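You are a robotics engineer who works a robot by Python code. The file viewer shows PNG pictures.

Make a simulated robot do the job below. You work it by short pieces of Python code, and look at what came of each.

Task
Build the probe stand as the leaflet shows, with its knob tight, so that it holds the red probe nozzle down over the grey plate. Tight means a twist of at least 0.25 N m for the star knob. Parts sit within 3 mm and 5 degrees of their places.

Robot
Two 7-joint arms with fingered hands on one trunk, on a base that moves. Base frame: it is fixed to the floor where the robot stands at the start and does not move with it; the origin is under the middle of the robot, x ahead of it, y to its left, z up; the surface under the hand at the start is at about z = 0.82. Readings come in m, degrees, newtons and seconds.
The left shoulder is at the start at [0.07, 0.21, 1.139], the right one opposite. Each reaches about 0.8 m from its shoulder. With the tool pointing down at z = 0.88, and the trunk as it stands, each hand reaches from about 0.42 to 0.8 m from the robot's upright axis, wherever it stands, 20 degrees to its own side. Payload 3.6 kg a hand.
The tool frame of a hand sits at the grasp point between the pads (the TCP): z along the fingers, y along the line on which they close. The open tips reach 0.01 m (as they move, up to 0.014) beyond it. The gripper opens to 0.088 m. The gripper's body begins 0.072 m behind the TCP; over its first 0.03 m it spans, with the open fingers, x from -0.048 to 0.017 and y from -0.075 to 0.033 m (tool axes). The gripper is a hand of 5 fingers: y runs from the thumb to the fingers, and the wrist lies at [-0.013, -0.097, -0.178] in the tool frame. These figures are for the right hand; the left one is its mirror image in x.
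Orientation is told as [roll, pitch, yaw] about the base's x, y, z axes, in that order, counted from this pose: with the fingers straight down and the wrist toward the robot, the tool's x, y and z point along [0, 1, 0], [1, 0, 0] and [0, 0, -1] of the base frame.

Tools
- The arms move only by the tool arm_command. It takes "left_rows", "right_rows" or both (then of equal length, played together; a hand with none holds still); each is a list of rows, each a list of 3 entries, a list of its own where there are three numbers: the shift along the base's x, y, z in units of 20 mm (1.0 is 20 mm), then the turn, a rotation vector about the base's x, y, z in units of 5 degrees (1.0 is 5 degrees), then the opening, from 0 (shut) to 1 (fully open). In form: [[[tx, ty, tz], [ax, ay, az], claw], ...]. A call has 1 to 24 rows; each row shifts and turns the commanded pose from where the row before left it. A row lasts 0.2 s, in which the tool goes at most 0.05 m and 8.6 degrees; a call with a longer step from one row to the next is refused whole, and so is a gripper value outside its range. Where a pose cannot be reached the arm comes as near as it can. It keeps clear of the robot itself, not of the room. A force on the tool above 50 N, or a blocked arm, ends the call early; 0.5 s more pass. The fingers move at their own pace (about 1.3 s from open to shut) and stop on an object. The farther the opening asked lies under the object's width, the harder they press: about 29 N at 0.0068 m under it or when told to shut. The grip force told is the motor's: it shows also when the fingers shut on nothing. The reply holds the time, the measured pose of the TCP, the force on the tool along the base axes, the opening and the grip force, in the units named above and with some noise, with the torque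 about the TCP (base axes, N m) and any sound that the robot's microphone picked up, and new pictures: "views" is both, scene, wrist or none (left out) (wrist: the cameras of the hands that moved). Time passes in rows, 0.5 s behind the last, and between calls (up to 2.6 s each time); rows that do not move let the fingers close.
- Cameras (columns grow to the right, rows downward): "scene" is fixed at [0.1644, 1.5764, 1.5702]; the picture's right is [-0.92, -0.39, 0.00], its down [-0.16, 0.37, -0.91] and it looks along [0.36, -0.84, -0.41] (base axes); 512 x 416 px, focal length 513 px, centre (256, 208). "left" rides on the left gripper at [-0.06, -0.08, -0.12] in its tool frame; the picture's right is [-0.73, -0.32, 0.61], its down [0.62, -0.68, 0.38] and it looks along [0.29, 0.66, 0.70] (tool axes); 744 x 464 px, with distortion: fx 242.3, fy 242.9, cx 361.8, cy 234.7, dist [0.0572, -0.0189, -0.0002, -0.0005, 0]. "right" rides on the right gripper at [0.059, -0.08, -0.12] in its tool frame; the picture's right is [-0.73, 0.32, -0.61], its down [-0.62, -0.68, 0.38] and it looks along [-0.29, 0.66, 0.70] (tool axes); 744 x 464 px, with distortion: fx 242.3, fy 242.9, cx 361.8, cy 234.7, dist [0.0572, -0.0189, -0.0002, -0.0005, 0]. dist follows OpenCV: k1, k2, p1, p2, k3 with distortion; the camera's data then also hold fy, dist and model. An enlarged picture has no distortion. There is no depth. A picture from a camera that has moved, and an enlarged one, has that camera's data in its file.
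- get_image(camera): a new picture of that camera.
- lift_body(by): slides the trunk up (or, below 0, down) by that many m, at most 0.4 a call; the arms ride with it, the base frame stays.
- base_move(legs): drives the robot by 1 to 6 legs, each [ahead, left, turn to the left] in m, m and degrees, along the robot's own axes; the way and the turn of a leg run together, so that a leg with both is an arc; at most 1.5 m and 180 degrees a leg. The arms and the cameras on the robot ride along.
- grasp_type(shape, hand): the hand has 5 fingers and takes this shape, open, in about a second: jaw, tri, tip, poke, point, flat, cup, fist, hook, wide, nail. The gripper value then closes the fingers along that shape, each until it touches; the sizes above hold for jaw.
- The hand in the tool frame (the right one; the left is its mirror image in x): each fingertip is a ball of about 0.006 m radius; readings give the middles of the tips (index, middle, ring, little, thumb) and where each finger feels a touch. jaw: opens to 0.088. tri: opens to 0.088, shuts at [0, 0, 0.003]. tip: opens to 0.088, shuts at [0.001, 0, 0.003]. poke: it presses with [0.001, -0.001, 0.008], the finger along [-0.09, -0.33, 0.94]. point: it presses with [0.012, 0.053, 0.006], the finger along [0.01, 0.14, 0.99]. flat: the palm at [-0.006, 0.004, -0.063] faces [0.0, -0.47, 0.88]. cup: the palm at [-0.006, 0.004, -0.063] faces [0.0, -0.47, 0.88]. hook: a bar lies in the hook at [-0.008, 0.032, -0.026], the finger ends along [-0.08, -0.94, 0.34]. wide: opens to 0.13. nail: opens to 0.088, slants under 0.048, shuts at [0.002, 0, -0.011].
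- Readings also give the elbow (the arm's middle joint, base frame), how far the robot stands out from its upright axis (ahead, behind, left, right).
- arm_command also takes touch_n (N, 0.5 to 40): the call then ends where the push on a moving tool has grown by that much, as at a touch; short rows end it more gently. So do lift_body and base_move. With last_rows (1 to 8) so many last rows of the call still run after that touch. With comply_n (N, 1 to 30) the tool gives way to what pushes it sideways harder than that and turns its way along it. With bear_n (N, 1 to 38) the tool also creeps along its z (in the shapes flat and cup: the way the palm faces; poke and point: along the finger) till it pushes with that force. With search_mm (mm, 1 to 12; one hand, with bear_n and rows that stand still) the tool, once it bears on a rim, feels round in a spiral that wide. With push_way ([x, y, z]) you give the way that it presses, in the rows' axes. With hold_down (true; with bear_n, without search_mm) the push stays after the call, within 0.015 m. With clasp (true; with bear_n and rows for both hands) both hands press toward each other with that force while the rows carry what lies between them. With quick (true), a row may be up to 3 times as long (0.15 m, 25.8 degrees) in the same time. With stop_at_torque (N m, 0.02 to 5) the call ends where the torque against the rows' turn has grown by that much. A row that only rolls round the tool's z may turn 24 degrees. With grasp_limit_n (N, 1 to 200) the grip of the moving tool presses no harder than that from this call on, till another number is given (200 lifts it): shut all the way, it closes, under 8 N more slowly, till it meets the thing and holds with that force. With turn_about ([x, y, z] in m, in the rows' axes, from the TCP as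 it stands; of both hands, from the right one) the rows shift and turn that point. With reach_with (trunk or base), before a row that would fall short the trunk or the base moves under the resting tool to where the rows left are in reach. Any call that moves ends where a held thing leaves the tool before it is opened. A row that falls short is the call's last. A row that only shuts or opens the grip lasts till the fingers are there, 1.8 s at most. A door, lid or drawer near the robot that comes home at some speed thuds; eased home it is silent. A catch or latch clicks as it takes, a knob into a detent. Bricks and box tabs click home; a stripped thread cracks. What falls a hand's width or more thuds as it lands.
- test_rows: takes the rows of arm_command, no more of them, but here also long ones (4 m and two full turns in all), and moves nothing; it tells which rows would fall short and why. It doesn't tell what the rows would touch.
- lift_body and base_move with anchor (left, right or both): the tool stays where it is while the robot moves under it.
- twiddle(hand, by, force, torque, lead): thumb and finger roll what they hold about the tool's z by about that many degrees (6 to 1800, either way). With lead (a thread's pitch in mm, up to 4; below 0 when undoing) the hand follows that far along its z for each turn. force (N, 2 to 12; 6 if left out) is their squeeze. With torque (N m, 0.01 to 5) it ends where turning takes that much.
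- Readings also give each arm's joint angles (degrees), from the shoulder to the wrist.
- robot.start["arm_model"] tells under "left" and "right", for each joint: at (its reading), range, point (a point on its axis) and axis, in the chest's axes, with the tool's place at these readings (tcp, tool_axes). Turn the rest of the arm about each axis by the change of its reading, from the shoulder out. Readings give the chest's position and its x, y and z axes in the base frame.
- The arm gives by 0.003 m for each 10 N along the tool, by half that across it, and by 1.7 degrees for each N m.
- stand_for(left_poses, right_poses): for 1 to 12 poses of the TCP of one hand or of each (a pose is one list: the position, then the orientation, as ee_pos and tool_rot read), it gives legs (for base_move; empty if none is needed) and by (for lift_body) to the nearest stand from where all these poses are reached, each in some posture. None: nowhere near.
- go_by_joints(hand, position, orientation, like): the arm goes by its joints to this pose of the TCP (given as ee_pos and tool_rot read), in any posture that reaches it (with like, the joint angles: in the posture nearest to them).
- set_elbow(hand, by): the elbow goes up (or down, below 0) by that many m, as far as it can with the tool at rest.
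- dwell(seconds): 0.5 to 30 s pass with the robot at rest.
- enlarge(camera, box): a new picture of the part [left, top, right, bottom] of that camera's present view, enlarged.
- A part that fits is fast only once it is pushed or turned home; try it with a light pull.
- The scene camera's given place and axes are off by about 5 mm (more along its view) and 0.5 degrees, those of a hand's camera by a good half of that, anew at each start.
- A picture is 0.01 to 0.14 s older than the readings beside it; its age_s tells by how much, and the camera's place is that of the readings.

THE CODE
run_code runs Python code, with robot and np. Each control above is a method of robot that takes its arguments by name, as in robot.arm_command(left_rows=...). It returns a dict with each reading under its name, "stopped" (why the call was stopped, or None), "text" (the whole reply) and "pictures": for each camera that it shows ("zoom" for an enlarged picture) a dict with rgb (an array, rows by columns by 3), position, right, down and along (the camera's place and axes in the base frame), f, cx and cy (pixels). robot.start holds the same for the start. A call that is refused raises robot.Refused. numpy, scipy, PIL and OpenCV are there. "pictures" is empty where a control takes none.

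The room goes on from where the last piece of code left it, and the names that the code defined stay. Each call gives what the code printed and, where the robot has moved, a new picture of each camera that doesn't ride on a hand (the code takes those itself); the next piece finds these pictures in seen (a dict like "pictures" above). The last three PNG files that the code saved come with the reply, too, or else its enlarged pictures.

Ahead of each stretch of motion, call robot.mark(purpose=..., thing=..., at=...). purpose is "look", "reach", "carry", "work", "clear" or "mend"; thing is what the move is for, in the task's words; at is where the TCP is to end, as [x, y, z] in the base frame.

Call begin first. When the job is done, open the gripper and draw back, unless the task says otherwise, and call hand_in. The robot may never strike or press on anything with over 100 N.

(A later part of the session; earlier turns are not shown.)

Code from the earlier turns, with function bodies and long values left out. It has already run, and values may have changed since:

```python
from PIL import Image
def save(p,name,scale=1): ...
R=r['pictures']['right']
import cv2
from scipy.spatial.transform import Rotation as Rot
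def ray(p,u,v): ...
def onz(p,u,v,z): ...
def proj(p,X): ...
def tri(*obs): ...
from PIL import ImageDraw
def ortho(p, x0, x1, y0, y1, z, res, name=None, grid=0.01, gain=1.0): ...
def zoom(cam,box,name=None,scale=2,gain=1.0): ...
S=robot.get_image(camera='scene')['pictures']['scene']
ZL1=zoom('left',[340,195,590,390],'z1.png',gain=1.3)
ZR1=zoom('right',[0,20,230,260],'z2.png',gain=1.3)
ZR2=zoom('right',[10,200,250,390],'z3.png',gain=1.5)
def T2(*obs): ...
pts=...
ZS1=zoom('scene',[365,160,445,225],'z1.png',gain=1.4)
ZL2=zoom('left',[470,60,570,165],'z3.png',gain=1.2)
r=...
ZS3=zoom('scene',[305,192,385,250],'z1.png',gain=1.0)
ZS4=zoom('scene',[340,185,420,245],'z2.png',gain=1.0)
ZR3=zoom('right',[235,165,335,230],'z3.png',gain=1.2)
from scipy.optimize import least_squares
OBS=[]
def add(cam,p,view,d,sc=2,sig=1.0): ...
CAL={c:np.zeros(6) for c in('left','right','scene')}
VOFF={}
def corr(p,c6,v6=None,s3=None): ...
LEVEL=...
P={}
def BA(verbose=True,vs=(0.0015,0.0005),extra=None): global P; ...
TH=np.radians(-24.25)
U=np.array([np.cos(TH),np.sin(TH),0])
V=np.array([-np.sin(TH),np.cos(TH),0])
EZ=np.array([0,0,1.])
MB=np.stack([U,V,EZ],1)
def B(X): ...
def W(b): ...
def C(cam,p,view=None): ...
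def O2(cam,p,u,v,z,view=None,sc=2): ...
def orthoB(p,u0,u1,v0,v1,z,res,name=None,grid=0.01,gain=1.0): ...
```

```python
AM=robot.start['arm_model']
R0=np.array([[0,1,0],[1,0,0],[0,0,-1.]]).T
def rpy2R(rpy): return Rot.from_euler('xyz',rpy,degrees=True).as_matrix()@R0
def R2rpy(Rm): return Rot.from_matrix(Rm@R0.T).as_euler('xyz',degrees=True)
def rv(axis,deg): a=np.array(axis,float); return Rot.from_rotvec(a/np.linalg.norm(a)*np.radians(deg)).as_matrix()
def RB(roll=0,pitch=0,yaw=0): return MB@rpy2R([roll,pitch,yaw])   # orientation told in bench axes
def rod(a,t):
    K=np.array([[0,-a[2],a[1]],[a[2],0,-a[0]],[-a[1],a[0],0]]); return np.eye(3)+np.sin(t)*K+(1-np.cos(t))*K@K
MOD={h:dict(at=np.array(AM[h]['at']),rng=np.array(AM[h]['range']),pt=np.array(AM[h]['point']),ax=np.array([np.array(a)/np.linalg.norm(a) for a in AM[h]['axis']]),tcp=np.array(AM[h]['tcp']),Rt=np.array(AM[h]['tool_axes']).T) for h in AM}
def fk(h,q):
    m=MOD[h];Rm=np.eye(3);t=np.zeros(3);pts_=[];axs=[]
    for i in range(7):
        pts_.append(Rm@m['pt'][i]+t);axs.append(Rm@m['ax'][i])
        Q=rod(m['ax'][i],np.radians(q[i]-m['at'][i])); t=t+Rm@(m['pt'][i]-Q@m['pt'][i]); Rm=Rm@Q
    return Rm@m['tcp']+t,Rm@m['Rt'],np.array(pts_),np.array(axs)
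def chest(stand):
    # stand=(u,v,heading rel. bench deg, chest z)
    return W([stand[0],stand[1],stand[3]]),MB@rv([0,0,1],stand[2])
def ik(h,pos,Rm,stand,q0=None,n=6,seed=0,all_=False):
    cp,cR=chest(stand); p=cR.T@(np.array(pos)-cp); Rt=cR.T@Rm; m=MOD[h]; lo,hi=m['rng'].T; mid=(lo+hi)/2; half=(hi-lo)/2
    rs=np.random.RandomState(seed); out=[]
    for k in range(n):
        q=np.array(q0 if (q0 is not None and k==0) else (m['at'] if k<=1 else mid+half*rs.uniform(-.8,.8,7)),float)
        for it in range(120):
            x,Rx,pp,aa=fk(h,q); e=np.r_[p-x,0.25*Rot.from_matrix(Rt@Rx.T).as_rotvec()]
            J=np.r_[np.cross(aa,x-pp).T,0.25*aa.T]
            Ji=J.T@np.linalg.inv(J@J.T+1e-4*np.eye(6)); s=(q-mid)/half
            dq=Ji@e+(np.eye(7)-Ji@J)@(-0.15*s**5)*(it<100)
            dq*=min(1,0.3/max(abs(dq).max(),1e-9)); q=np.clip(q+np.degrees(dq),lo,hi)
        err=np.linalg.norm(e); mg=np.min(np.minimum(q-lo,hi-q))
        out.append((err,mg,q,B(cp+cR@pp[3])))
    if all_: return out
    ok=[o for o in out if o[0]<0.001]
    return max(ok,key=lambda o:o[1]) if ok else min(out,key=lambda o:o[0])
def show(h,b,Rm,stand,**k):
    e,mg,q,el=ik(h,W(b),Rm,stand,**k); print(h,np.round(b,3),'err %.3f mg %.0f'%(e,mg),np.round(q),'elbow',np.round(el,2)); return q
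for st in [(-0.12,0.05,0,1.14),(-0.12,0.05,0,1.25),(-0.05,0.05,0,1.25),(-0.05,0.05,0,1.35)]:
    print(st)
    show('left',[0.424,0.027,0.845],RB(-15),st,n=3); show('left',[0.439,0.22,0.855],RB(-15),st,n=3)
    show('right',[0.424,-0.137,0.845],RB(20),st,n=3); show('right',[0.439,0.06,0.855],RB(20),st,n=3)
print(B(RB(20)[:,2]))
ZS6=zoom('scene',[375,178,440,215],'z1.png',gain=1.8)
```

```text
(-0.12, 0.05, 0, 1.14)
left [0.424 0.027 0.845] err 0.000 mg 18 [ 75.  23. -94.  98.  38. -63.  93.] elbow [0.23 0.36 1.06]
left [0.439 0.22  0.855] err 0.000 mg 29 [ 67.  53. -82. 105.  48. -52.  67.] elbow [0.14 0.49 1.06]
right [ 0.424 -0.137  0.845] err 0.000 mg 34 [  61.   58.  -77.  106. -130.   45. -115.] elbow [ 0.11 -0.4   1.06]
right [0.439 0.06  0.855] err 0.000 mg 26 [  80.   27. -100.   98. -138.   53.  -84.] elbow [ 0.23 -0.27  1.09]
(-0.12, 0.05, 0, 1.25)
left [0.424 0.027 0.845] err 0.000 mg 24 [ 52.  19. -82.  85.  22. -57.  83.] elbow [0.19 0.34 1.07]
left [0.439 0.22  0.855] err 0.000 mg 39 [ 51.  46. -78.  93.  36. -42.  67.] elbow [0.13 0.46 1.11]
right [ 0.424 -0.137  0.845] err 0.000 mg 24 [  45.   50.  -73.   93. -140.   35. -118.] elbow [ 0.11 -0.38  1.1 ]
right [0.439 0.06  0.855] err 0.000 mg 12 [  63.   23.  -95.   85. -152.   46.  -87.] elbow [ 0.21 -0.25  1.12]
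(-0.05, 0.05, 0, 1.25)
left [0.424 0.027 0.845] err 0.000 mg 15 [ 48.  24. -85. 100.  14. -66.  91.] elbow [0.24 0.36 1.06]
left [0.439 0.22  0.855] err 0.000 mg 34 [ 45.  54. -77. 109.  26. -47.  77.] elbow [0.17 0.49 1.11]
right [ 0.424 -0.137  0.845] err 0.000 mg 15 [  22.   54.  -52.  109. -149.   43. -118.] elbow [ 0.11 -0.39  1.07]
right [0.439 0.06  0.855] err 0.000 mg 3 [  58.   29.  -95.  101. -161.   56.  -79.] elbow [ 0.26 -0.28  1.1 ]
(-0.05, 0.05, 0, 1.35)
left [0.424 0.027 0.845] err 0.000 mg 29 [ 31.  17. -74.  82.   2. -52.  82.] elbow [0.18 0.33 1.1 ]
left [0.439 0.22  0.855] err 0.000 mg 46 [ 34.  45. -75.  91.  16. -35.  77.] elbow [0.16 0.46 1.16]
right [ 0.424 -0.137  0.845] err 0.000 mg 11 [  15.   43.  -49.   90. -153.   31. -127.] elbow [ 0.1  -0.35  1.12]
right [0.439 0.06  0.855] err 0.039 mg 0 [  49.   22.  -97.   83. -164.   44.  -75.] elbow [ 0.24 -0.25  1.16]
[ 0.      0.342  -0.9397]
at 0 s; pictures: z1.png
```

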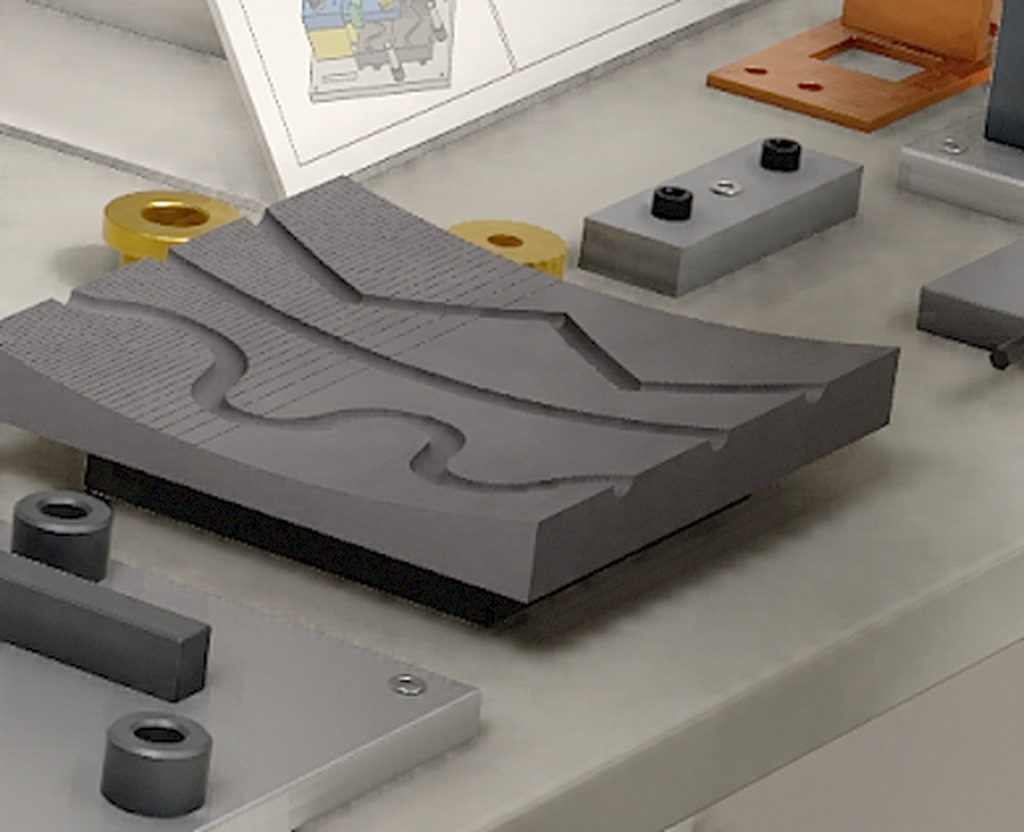

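```python
def onplane(p,u,v,axis,val,sc=2):
    o,d=ray(p,u/sc,v/sc); o=B(o);d=B(d); return o+d*(val-o[axis])/d[axis]
c=C('scene',ZS6)
for uv in [(539,522),(529,603),(440,517),(350,499),(260,474),(200,445),(100,391),(300,527),(88,452)]:
    print(uv,onplane(c,*uv,1,0.0205))
print('pad',onplane(c,490,626,2,0.821),onplane(c,86,491,2,0.821),onplane(c,752,495,2,0.821))
print('FR',onplane(c,899,348,0,0.3487),onplane(c,890,423,0,0.3487))
c=C('scene',ZS4)
print('base',onplane(c,177,737,0,0.3397),onplane(c,175,771,0,0.3397))
orthoB(C('left',ZL1,'L0'),0.33,0.55,0.04,0.33,0.8485,0.00025,'o1.png',grid=0.01,gain=1.3)
```

```text
(539, 522) [0.3483 0.0205 0.8605]
(529, 603) [0.3482 0.0205 0.8411]
(440, 517) [0.3725 0.0205 0.854 ]
(350, 499) [0.3954 0.0205 0.851 ]
(260, 474) [0.4189 0.0205 0.8497]
(200, 445) [0.4352 0.0205 0.8517]
(100, 391) [0.4629 0.0205 0.8565]
(300, 527) [0.4072 0.0205 0.8404]
(88, 452) [0.4643 0.0205 0.8408]
pad [ 0.3704 -0.0029  0.821 ] [ 0.4771 -0.0001  0.821 ] [ 0.3706 -0.1126  0.821 ]
FR [ 0.3487 -0.1298  0.8599] [ 0.3487 -0.1308  0.8408]
base [0.3397 0.336  0.8321] [0.3397 0.3356 0.8226]
at 0 s; pictures: o1.png
```

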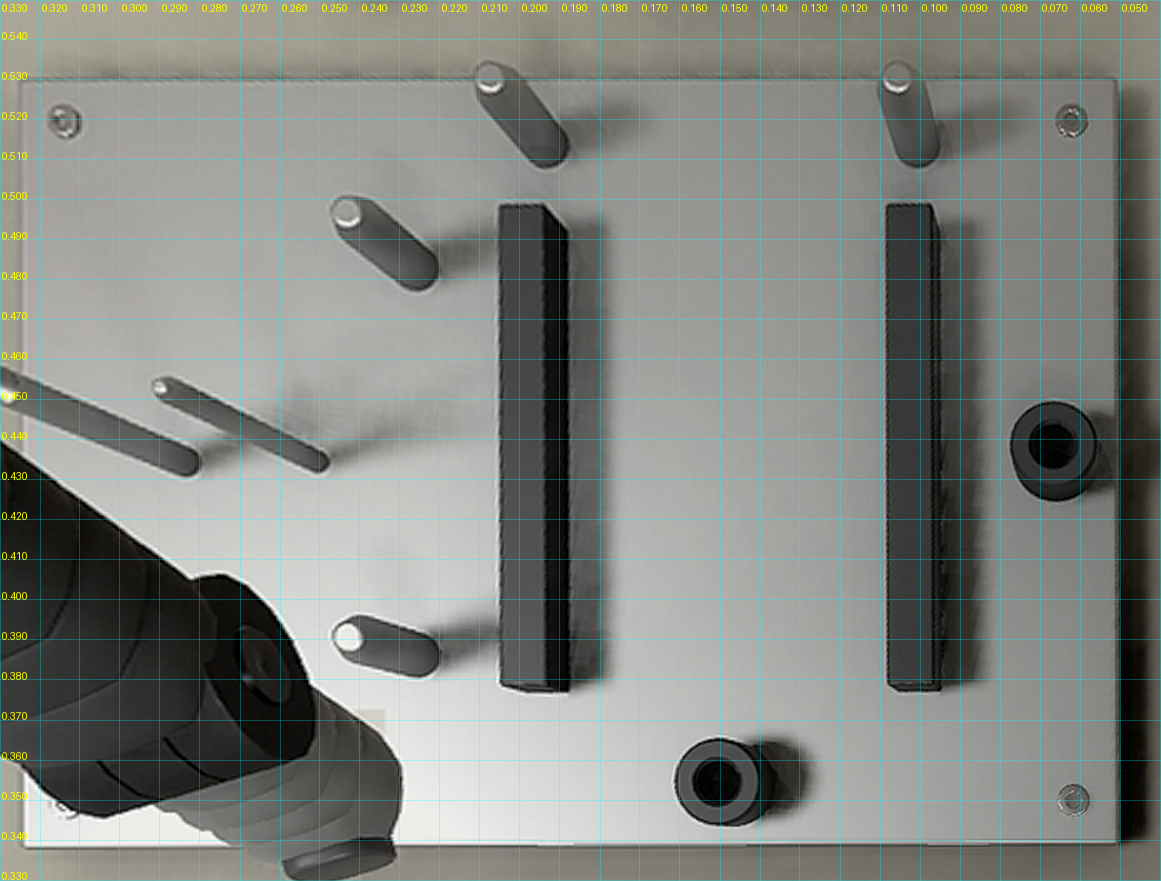

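```python
from scipy.interpolate import PchipInterpolator
from scipy.spatial.transform import Slerp
ST=dict(robot.start)
def upd(r,pr=True):
    global ST
    ST.update({k:v for k,v in r.items() if k!='pictures'})
    if pr: rep(r)
    return r
def pose(h): return np.array(ST[h+'_ee_pos']),rpy2R(ST[h+'_tool_rot'])
def brpy(Rm): return R2rpy(MB.T@Rm)
def rep(r,hands=('left','right')):
    print('t',r.get('clock'),'stopped:',r.get('stopped'))
    for h in hands:
        if h+'_ee_pos' in r:
            p,Rm=pose(h); print(' ',h,B(p),np.round(brpy(Rm),1),'F',np.round(B(r[h+'_force']),1),'T',np.round(B(r[h+'_torque']),2),'op',r[h+'_opening'],'gf',r[h+'_grasp_force'],'q',np.round(r[h+'_joint angles']))
    known=('clock','stopped','text','pictures','trunk','robot x','stands out','chest')
    for k,v in r.items():
        if not k.startswith(known) and not any(k==h+'_'+s for h in('left','right') for s in('ee_pos','tool_rot','force','torque','opening','grasp_force','shape','fingertips','joint angles','elbow')): print('  ',k,v)
def stand():
    x,y,hd=ST['robot x, y, heading']; b=B([x,y,0]); return (b[0],b[1],hd-np.degrees(TH),ST['chest position'][2])
def leg_to(u,v,hd=0):
    x,y,h0=ST['robot x, y, heading']; d=W([u,v,0])-np.array([x,y,0]); t=hd+np.degrees(TH)-h0
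    l=rv([0,0,1],-(h0+t/2))@d/np.sinc(np.radians(t)/2/np.pi); return [float(l[0]),float(l[1]),float(t)]
def mark(purpose,thing,b): robot.mark(purpose=purpose,thing=thing,at=[float(x) for x in W(b)])
def path(h,wps,n=None,v=0.04,w=7.0,ease=True,start=None,op0=None):
    """wps: list of (bench pos, R or None, opening 0..1 or None)"""
    p0,Rr=start if start is not None else pose(h)
    ps=[p0];Rs=[Rr];ops=[OP[h] if op0 is None else op0]
    for b,Rm,o in wps: ps.append(W(b));Rs.append(Rs[-1] if Rm is None else Rm);ops.append(ops[-1] if o is None else o)
    ps=np.array(ps);Q=Rot.from_matrix(np.array(Rs))
    seg=[max(np.linalg.norm(ps[i+1]-ps[i])/v,np.degrees((Q[i+1]*Q[i].inv()).magnitude())/w,1e-3) for i in range(len(ps)-1)]
    s=np.r_[0,np.cumsum(seg)]
    fp=PchipInterpolator(s,ps) if len(s)>2 else (lambda t: ps[0]+np.outer(t/s[-1],ps[1]-ps[0])); fr=Slerp(s,Q)
    N=n or max(1,int(np.ceil(s[-1]*(1.15 if ease else 1)))+(1 if ease else 0))
    while True:
        wt=np.ones(N)
        if ease and N>=4: wt[0]=0.55;wt[-1]=0.4;wt[-2]=0.8
        t=np.clip(np.r_[0,np.cumsum(wt)]/wt.sum()*s[-1],0,s[-1])
        pp=fp(t);qq=fr(t);oo=np.interp(t,s,ops)
        dp=np.diff(pp,axis=0);dr=np.degrees((qq[1:]*qq[:-1].inv()).as_rotvec())
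        if n or (np.linalg.norm(dp,axis=1).max()<0.049 and np.linalg.norm(dr,axis=1).max()<8.5): break
        N+=1
    return [[(dp[i]/0.02).tolist(),(dr[i]/5).tolist(),float(np.clip(oo[i+1],0,1))] for i in range(N)]
OP={'left':1.0,'right':1.0}
def still(h,n,op=None): return [[[0,0,0],[0,0,0],OP[h] if op is None else op] for _ in range(n)]
def cmd(left=None,right=None,pr=True,**k):
    a={}
    if left: a['left_rows']=left
    if right: a['right_rows']=right
    r=robot.arm_command(**a,**k)
    if left: OP['left']=left[-1][2]
    if right: OP['right']=right[-1][2]
    upd(r,False)
    if pr: rep(r,[h for h,x in(('left',left),('right',right)) if x])
    return r
def both(lw,rw,**k):
    n=max(len(path('left',lw,**k)),len(path('right',rw,**k))); return path('left',lw,n=n,**k),path('right',rw,n=n,**k)
def test(left=None,right=None):
    a={}
    if left: a['left_rows']=left
    if right: a['right_rows']=right
    r=robot.test_rows(**a); print('test:',r['text']); return r
print('room corner',onplane(C('scene',S),449,20,0,0.865,sc=1))
mark('reach','grey plate',[0.424,-0.055,0.95])
r=upd(robot.base_move(legs=[leg_to(-0.12,0.05)]));print(stand());print(r['text'])
```

```text
room corner [ 0.865  -1.0371  1.3803]
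t 2.3 stopped: None
  left [0.2911 0.023  1.0864] [0.  0.  1.2] F [-0.1  0.6  0.7] T [-0.01  0.01  0.  ] op 0.088 gf 0.0 q [ 129.   16. -100.  119.   87.  -81.  103.]
  right [ 0.25   -0.307   1.1865] [0.2 0.2 1.2] F [ 0.3 -0.6 -0.6] T [ 0.01 -0.04  0.  ] op 0.0874 gf 0.0 q [  38.  110.    1.  123.  -72.   81. -149.]
(np.float64(-0.11636604801302862), np.float64(0.047716693827522416), np.float64(1.4499999999999993), 1.1402)
clock: 2.3
left_ee_pos: [0.2749, -0.0986, 1.0864]
left_tool_rot: [0.0, 0.0, -23.0]
left_force: [0.2, 0.6, 0.7]
left_torque: [-0.01, 0.01, 0.0]
left_opening: 0.088
left_grasp_force: 0.0
left_shape: jaw
left_fingertips: [[-0.005, 0.0496, 0.0019], [0.0095, 0.0501, 0.0026], [0.0228, 0.0499, -0.0006], [0.036, 0.0478, -0.0158], [0.0002, -0.0493, 0.0012]]
left_joint angles: [128.7, 16.1, -100.0, 118.6, 86.8, -80.9, 102.6]
left_elbow: [0.2977, 0.2192, 1.3227]
right_ee_pos: [0.1019, -0.3826, 1.1865]
right_tool_rot: [0.2, 0.2, -23.0]
right_force: [0.0, -0.7, -0.6]
right_torque: [-0.01, -0.04, 0.0]
right_opening: 0.0874
right_grasp_force: 0.0
right_shape: jaw
right_fingertips: [[0.0047, 0.0495, 0.0026], [-0.0091, 0.05, 0.003], [-0.0227, 0.05, 0.0002], [-0.0363, 0.0484, -0.0161], [0.001, -0.0501, 0.0006]]
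right_joint angles: [37.6, 109.6, 1.0, 122.7, -72.5, 80.9, -148.7]
right_elbow: [-0.2543, -0.3791, 1.2395]
trunk travel left (down, up): [-0.675, 0.265]
robot x, y, heading: [-0.0865, 0.0913, -22.8]
stands out: [0.474, 0.267, 0.328, 0.576]
chest position: [-0.0879, 0.0901, 1.1402]
chest axes: [[0.9202, -0.3914, -0.0021], [0.3914, 0.9202, 0.0016], [0.0013, -0.0023, 1.0]]
at 2 s; pictures: scene
```

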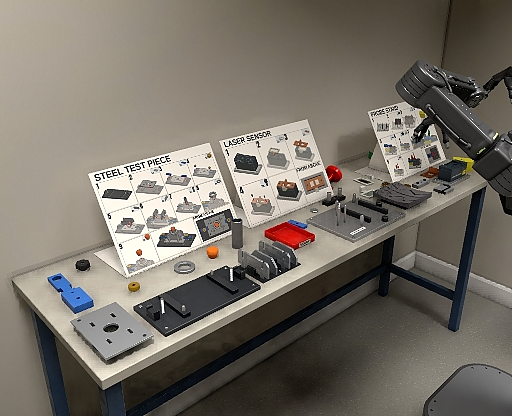

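```python
r=upd(robot.grasp_type(shape='tip',hand='left'),False); r=upd(robot.grasp_type(shape='tip',hand='right'))
print(ST['left_fingertips'],ST['right_fingertips'])
def img(cam,name=None,scale=2,gain=1.3):
    p=robot.get_image(camera=cam)['pictures'][cam]
    if name:
        im=Image.fromarray((255*(p['rgb']/255.)**(1/gain)).astype(np.uint8)); im.resize((im.width*scale,im.height*scale),Image.LANCZOS).save(name)
    return p
L1=img('left','l.png');R1=img('right','r.png')
Z=zoom('scene',[365,98,450,185],'z1.png')
```

```text
t 4.1 stopped: None
  left [0.2906 0.0232 1.0867] [0.  0.  1.2] F [ 0.2 -0.  -0.1] T [-0.03 -0.    0.  ] op 0.0877 gf 0.0 q [ 129.   16. -100.  119.   87.  -81.  103.]
  right [ 0.2494 -0.3067  1.1868] [0.2 0.1 1.2] F [ 0.3  0.1 -0.6] T [ 0.01 -0.02 -0.01] op 0.088 gf 0.1 q [  38.  110.    1.  123.  -72.   81. -149.]
[[0.0, 0.0491, 0.0024], [0.0062, -0.003, -0.0386], [0.0216, -0.006, -0.0461], [0.0306, -0.0067, -0.0523], [0.0002, -0.0493, 0.0012]] [[0.0016, 0.0494, 0.0027], [-0.0067, -0.0026, -0.0353], [-0.0216, -0.0068, -0.0426], [-0.0312, -0.0074, -0.0474], [0.001, -0.0501, 0.0006]]
at 4 s; pictures: scene, l.png, r.png, z1.png
```

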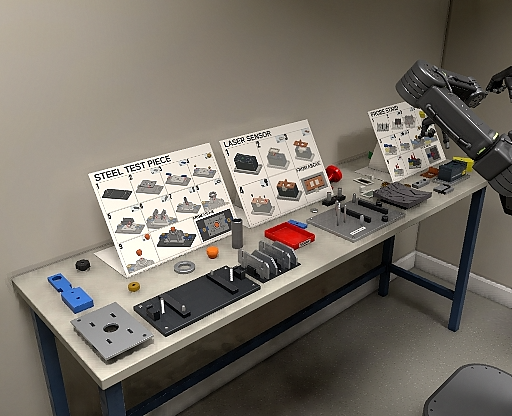

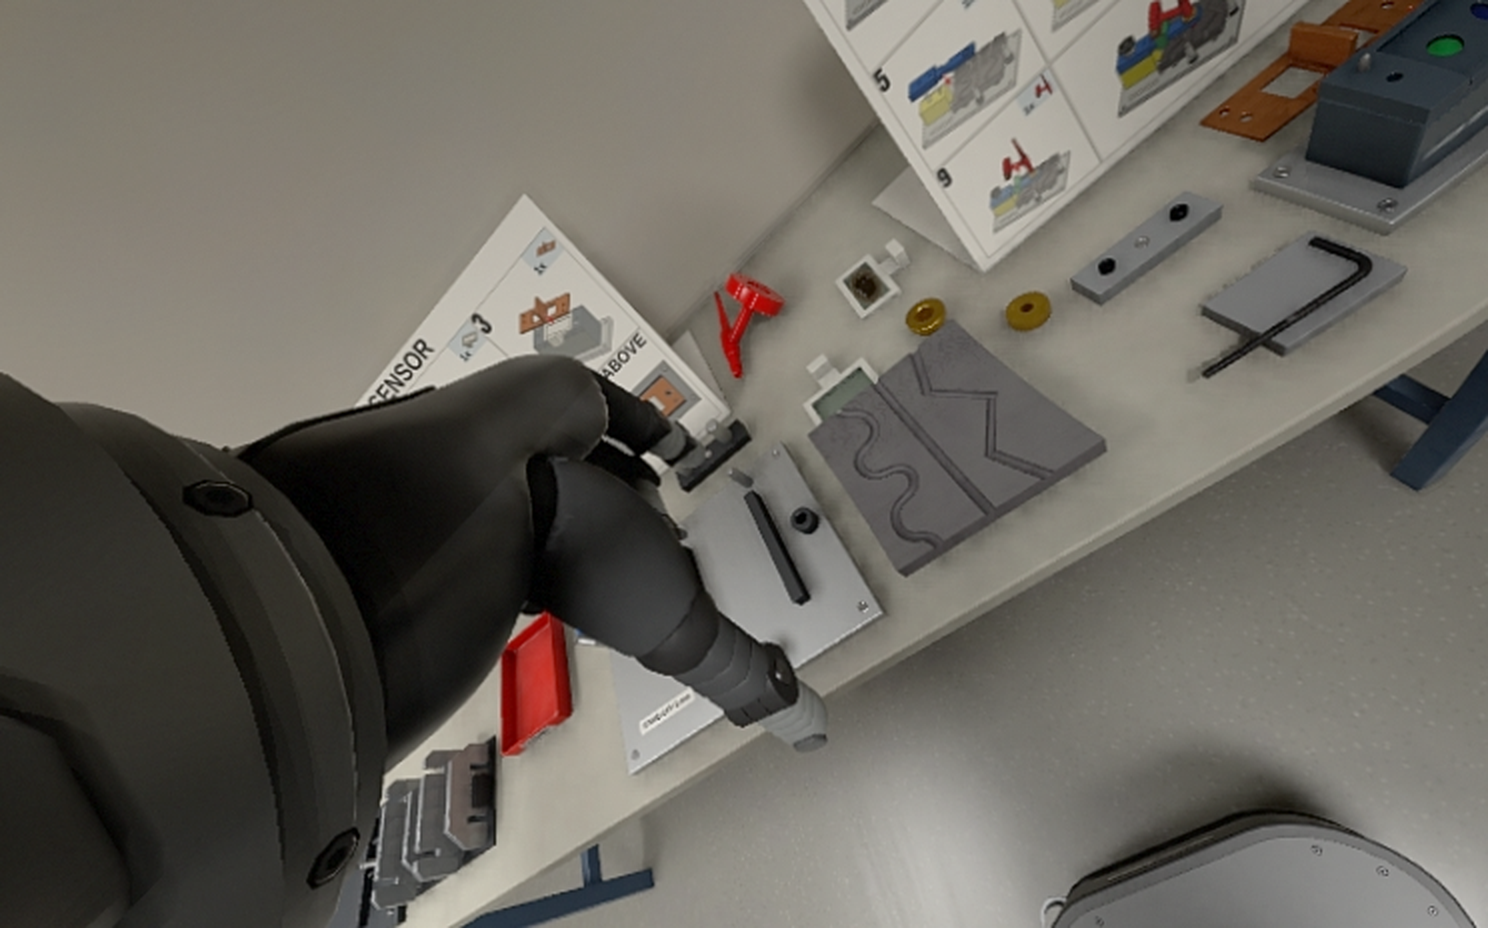

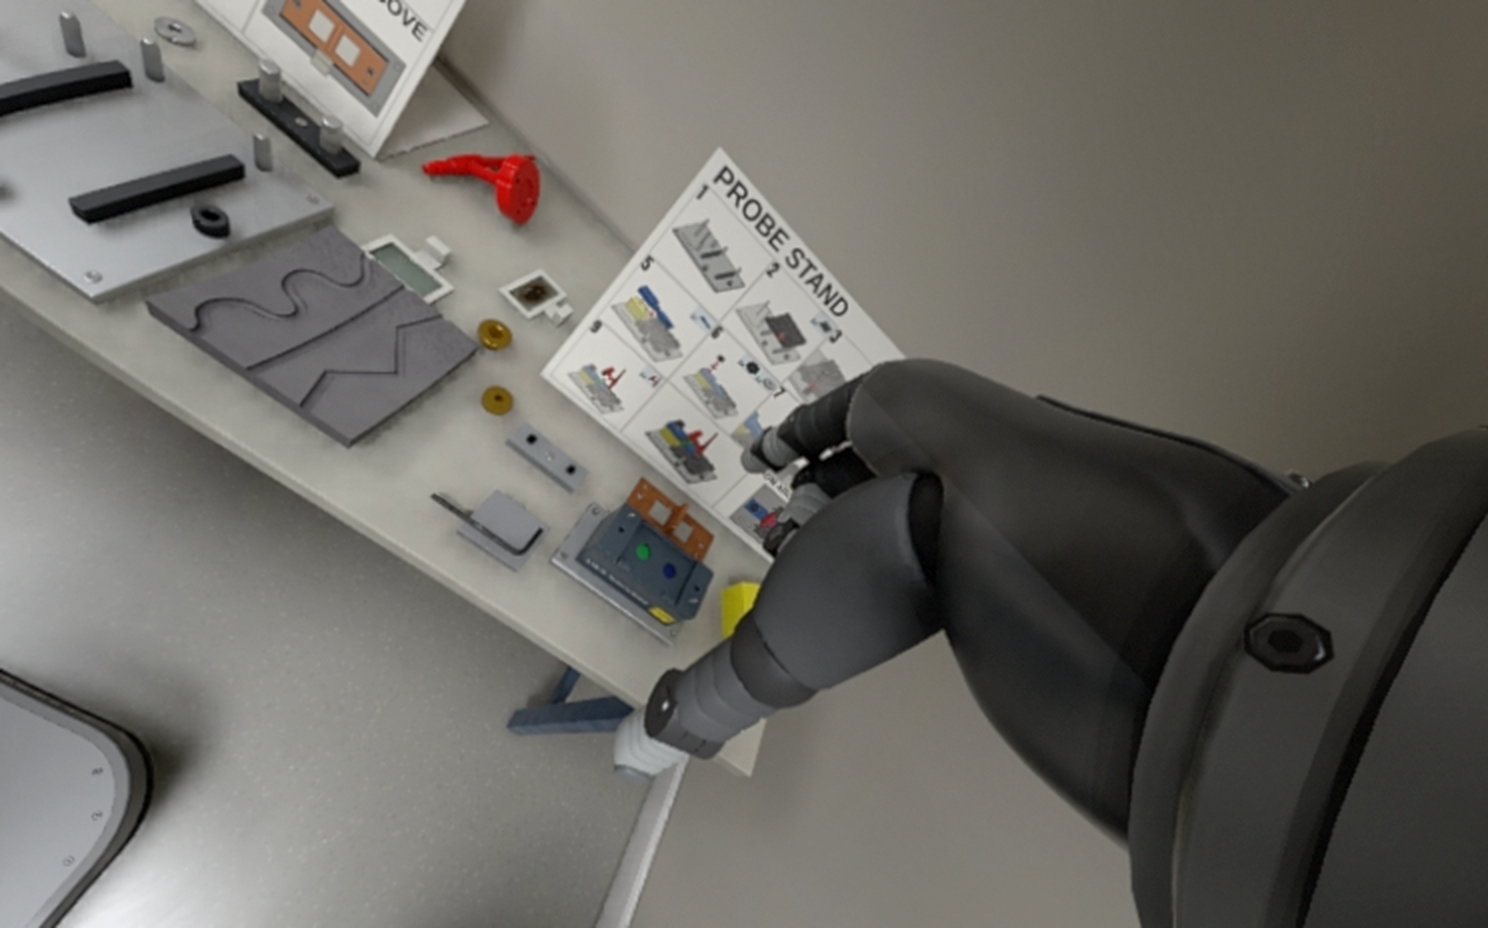

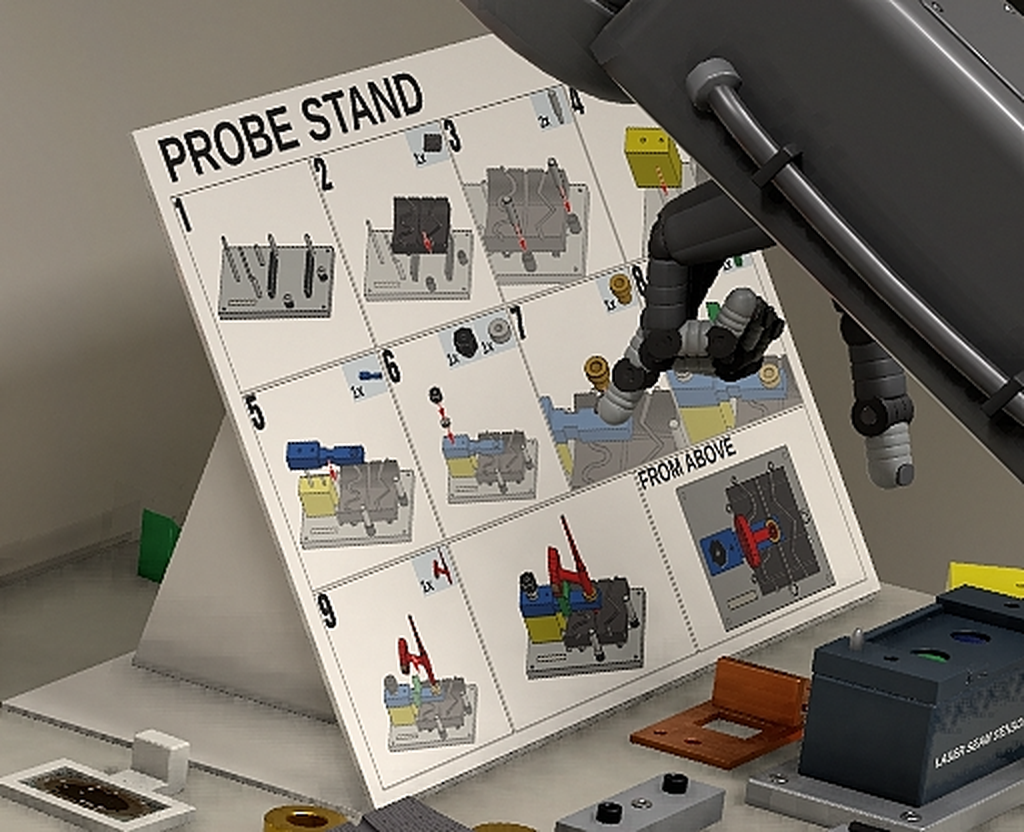

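```python
ZL3=zoom('left',[300,130,600,400],'z1.png',gain=1.3)
ZR4=zoom('right',[0,0,300,240],'z2.png',gain=1.3)
Z=zoom('right',[270,95,430,250],'z3.png',gain=1.3)
```

```text
at 4 s; pictures: z1.png, z2.png, z3.png
```

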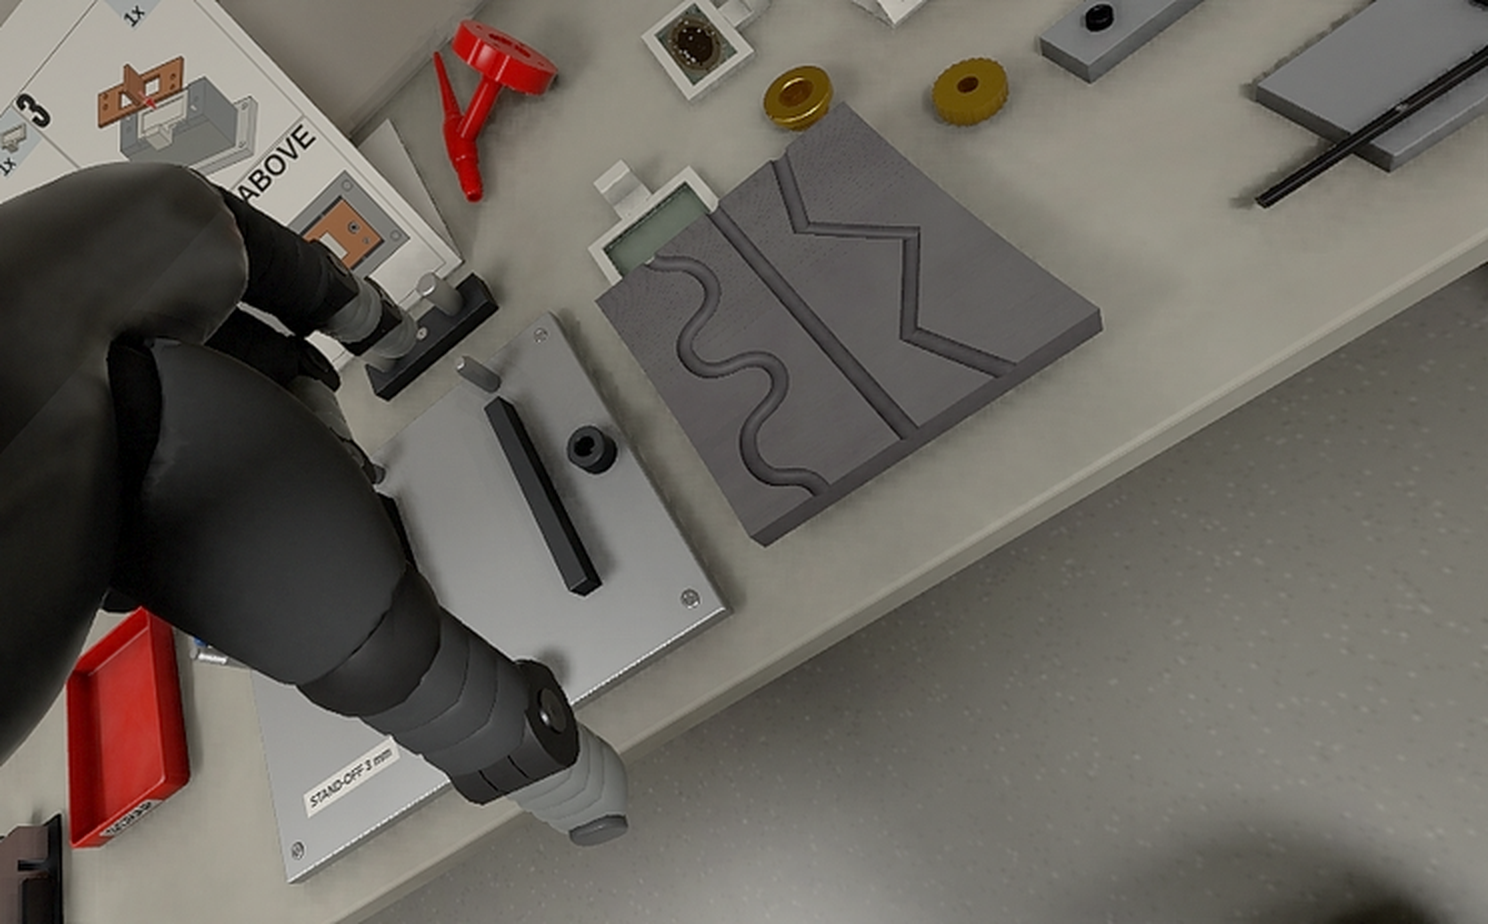

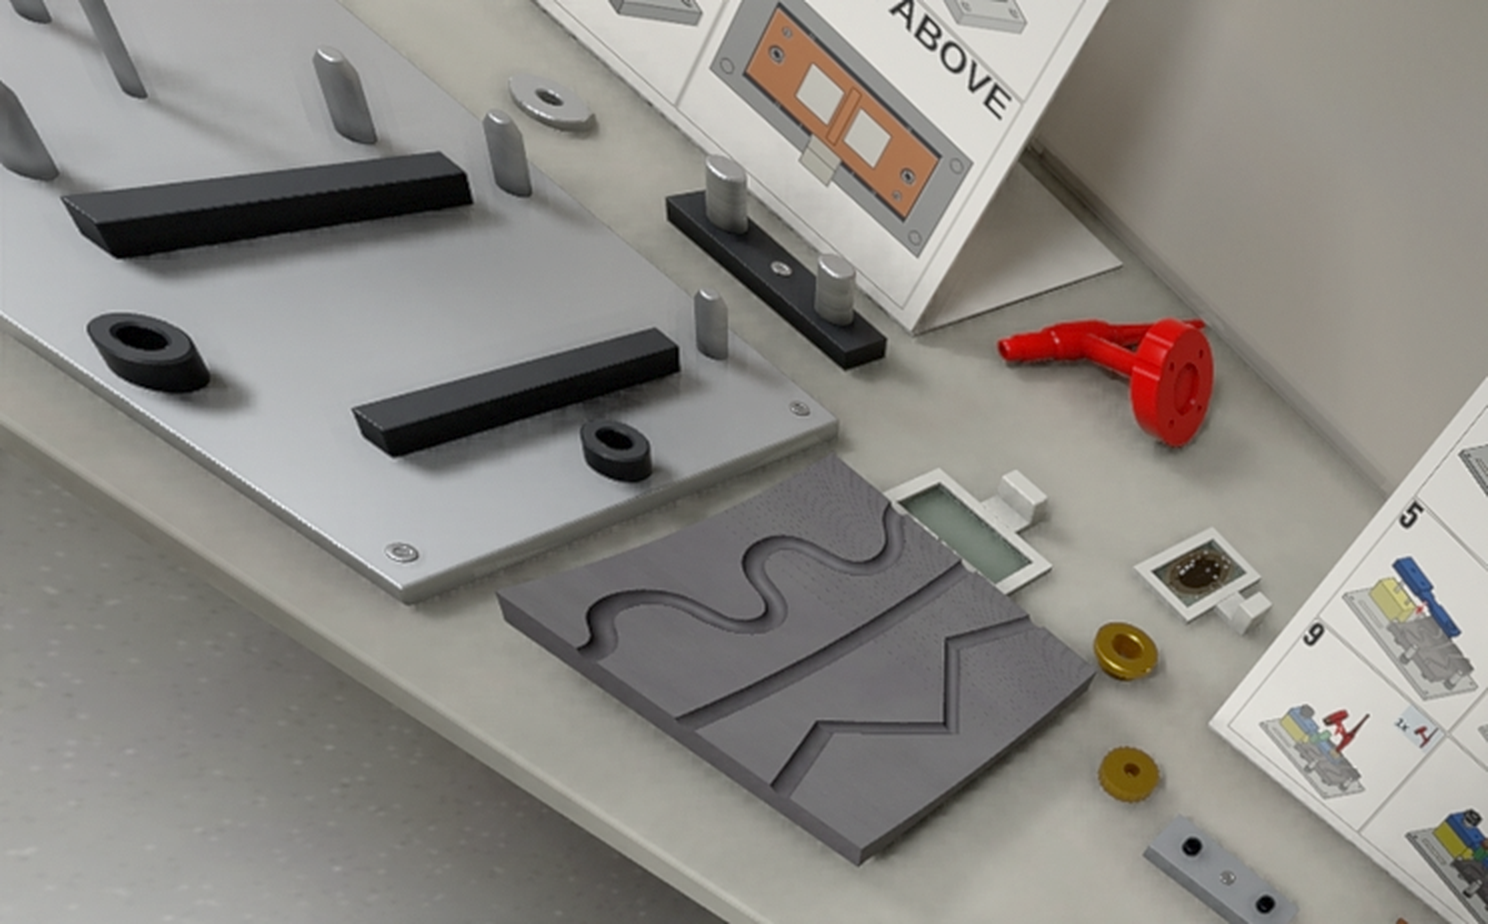

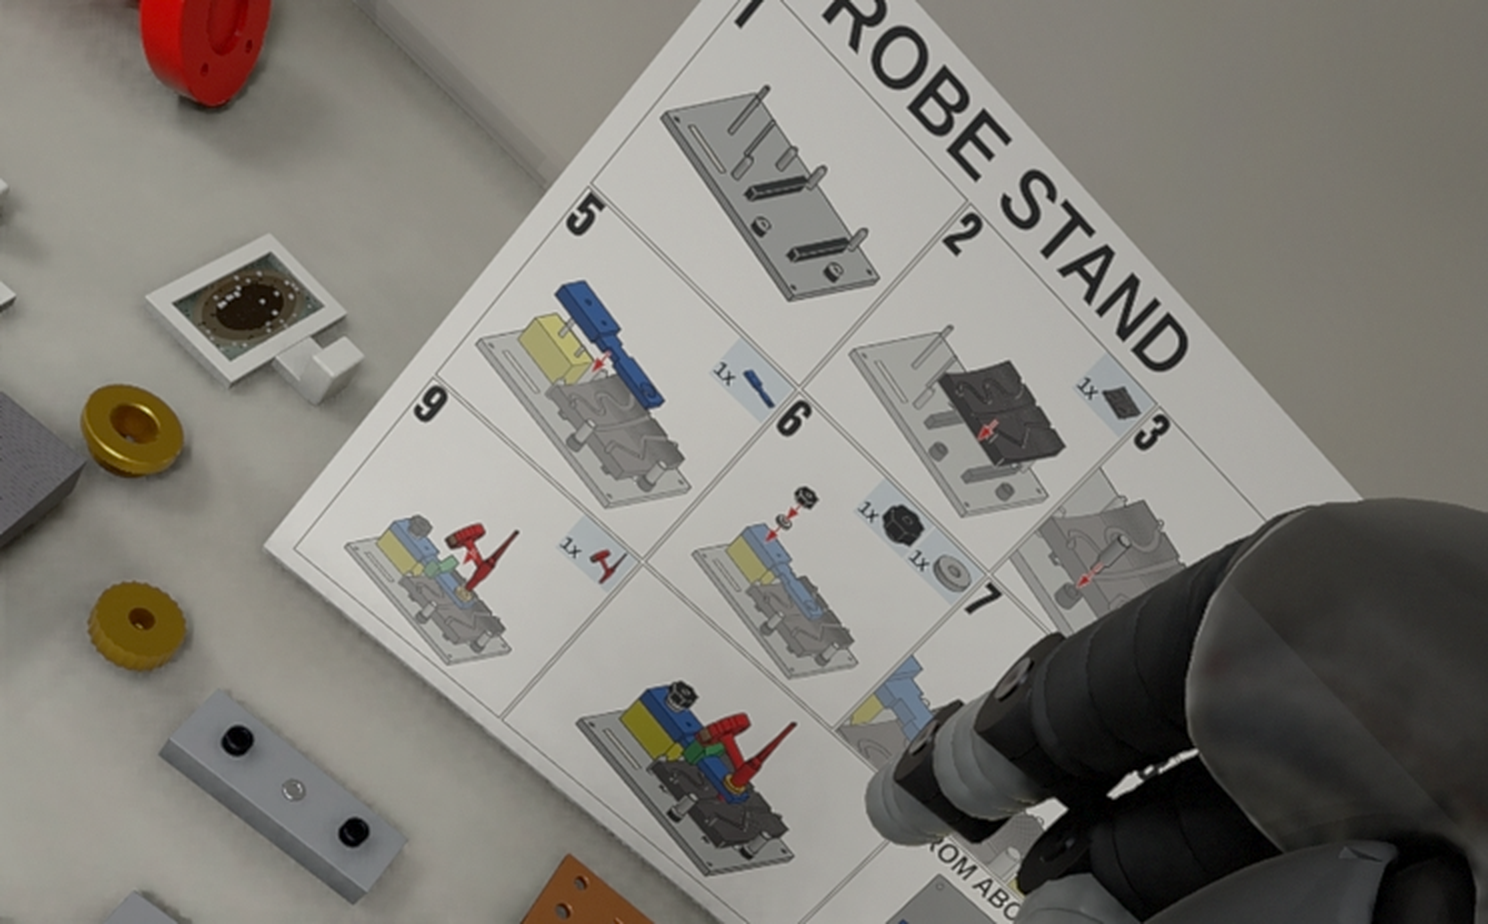

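```python
add('left',ZL3,'L1',{'screw_FR':(690,598),'screw_BR':(540,334),'screw_FL':(297,850),'bushR':(586,445),'pinBR_top':(461,362),'holdscrew':(421,332),'pinB_top':(427,284),'plateBL':(595,301),'plateBR':(843,101),'plateFR':(1099,309),'plateFL':(752,536),'bush':(797,92),'nutR':(968,84),'railR_FL':(569,587),'railR_BL':(484,408),'nozzle':(474,196)})
add('right',ZR4,'R1',{'screw_FR':(401,552),'screw_BR':(799,408),'bushR':(613,438),'bushF':(139,335),'pinBR_top':(708,294),'pinBL_top':(498,117),'pinLB_top':(327,52),'washer':(549,96),'holdscrew':(781,268),'pinA_top':(725,167),'pinB_top':(836,265),'plateFL':(496,593),'plateFR':(860,850),'plateBR':(1093,667),'plateBL':(833,454),'bush':(1127,645),'nutR':(1131,769),'blockscrew':(1228,877),'railR_FL':(351,409),'railR_BL':(658,328),'railL_FL':(61,197),'railL_BL':(441,152),'nozzle':(1003,349)})
BA()
for n in P: print(n,B(P[n]))
```

```text
rms px 0.5335551640267008
  big ('L0', 'plateFL', array([ 2.2788, -1.3167]))
  big ('R1', 'plateBR', array([1.356 , 2.1656]))
left [-0.1678  0.3128  0.0892] [-0.5931 -0.42   -4.9251]
right [-0.0474  0.0481  0.0492] [-0.6066 -0.5319  3.5941]
scene [-0.0655 -0.2391 -0.0195] [ 0.1729  2.1289 -0.6901]
L0 [-0.0333  0.0034  0.0299] [-0.0694 -0.2128  0.3001]
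L1 [ 0.0364  0.0236 -0.0387] [ 0.1254  0.1662 -0.2469]
R0 [-0.0071 -0.0276  0.0027] [ 0.0485  0.2188 -0.0613]
R1 [ 0.0149  0.0222 -0.0131] [-0.0983 -0.1818  0.0313]
screw_FR [0.3501 0.0622 0.8343]
screw_BR [0.5265 0.0624 0.8344]
screw_BL [0.5267 0.3237 0.8344]
bushF [0.3547 0.1508 0.8488]
bushR [0.4382 0.0666 0.8488]
pinBR_top [0.5199 0.1028 0.8674]
pinBL_top [0.5201 0.199  0.8673]
pinLB_top [0.488  0.2328 0.8674]
pinLF_top [0.3881 0.2328 0.8674]
dowel_top [0.4383 0.2589 0.8951]
washer [0.5818 0.2468 0.8281]
pinA_top [0.5885 0.1609 0.8672]
railR_FL [0.3788 0.1078 0.8489]
railR_BL [0.4983 0.1077 0.8489]
railL_FL [0.3786 0.204  0.8488]
railL_BL [0.4984 0.2042 0.8488]
plateBL [0.4986 0.0199 0.8603]
plateFL [0.3482 0.0205 0.8603]
holdscrew [0.5888 0.1308 0.8368]
plateBR [ 0.4978 -0.1301  0.8605]
plateFR [ 0.3482 -0.1303  0.8604]
bush [ 0.5401 -0.1242  0.8404]
nutR [ 0.4784 -0.1748  0.8374]
blockscrew [ 0.4633 -0.2503  0.8356]
stud_top [0.4377 0.2937 0.9129]
nozzle [0.6615 0.055  0.8326]
blueclamp [0.5411 0.378  0.8314]
tail [0.825  0.0224 0.8337]
pinB_top [0.5879 0.1007 0.8673]
screw_FL [0.3499 0.3243 0.8346]
at 4 s; pictures: none, as the robot has not moved
```

```python
RLp=RB(-18,-2,0); RRp=RB(22,-2,0)
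print(B(RLp[:,1]))
lw=[([0.441,0.036,0.885],RLp,0.85)]; rw=[([0.441,-0.146,0.885],RRp,0.85)]
l,r_=both(lw,rw); print(len(l)); t=test(l,r_); print({k:v for k,v in t.items() if k!='text'})
```

```text
[ 0.9994 -0.      0.0349]
13
test: every row is in reach
left fingertips at the last pose, as now bent (base frame): [[0.462, -0.168, 0.885], [0.421, -0.129, 0.92], [0.425, -0.113, 0.922], [0.428, -0.102, 0.925], [0.372, -0.127, 0.883]]
right fingertips at the last pose, as now bent (base frame): [[0.387, -0.331, 0.886], [0.33, -0.328, 0.915], [0.32, -0.341, 0.917], [0.314, -0.35, 0.918], [0.296, -0.291, 0.883]]
{'stopped': None, 'every row is in reach': '', 'left fingertips at the last pose, as now bent (base frame)': [[0.462, -0.168, 0.885], [0.421, -0.129, 0.92], [0.425, -0.113, 0.922], [0.428, -0.102, 0.925], [0.372, -0.127, 0.883]], 'right fingertips at the last pose, as now bent (base frame)': [[0.387, -0.331, 0.886], [0.33, -0.328, 0.915], [0.32, -0.341, 0.917], [0.314, -0.35, 0.918], [0.296, -0.291, 0.883]], 'pictures': {}}
at 4 s; pictures: scene
```

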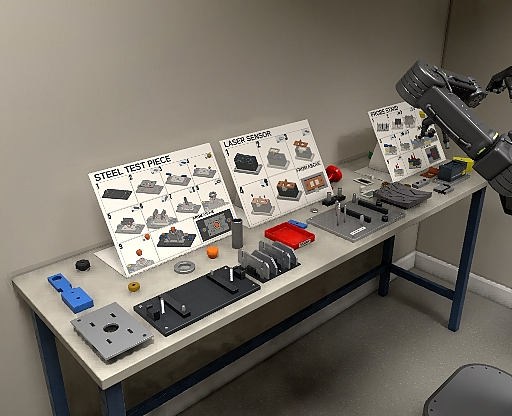

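```python
def tips(h):
    p,Rm=pose(h); return np.array([B(p+Rm@np.array(t)) for t in ST[h+'_fingertips']])
mark('reach','grey plate',[0.441,-0.055,0.885])
r=cmd(l,r_)
print(tips('left'));print(tips('right'));print(ST['left_fingertips'],ST['right_fingertips'],stand())
L2=img('left','l.png');R2=img('right','r.png')
Z=zoom('scene',[350,150,450,230],'z1.png')
```

```text
t 8.1 stopped: None
  left [0.4435 0.0355 0.886 ] [-17.7  -1.9   0.4] F [ 0.5 -1.  -0.2] T [-0.01  0.04  0.  ] op 0.078 gf 0.1 q [ 103.   18. -123.  100.   48.  -44.  113.]
  right [ 0.4409 -0.1451  0.8838] [21.9 -2.   0.2] F [-0.4  0.6  1. ] T [-0.01  0.04  0.01] op 0.0734 gf 0.0 q [ -65.  128.   39.  109. -134.   22.  -83.]
   left joints allow a turn about the tool's z of [130.0, -100.0]
   right joints allow a turn about the tool's z of [70.0, -70.0]
[[0.485  0.0351 0.8836]
 [0.4395 0.0538 0.9217]
 [0.4358 0.07   0.9238]
 [0.4351 0.0805 0.9263]
 [0.4005 0.0343 0.8815]]
[[ 0.4841 -0.1437  0.8827]
 [ 0.437  -0.1657  0.9169]
 [ 0.4343 -0.1832  0.9195]
 [ 0.433  -0.1929  0.9198]
 [ 0.3974 -0.1449  0.8801]]
[[0.0006, 0.0414, 0.0038], [0.0066, -0.0027, -0.0397], [0.0214, -0.0062, -0.0467], [0.0306, -0.0067, -0.0523], [0.0001, -0.0431, 0.0032]] [[0.0002, 0.0431, 0.0029], [-0.0067, -0.0028, -0.0385], [-0.0219, -0.0055, -0.0475], [-0.0308, -0.0068, -0.0515], [-0.0005, -0.0436, 0.0022]] (np.float64(-0.11627487180867092), np.float64(0.047757765712783756), np.float64(1.4499999999999993), 1.1394)
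at 8 s; pictures: scene, l.png, r.png, z1.png
```

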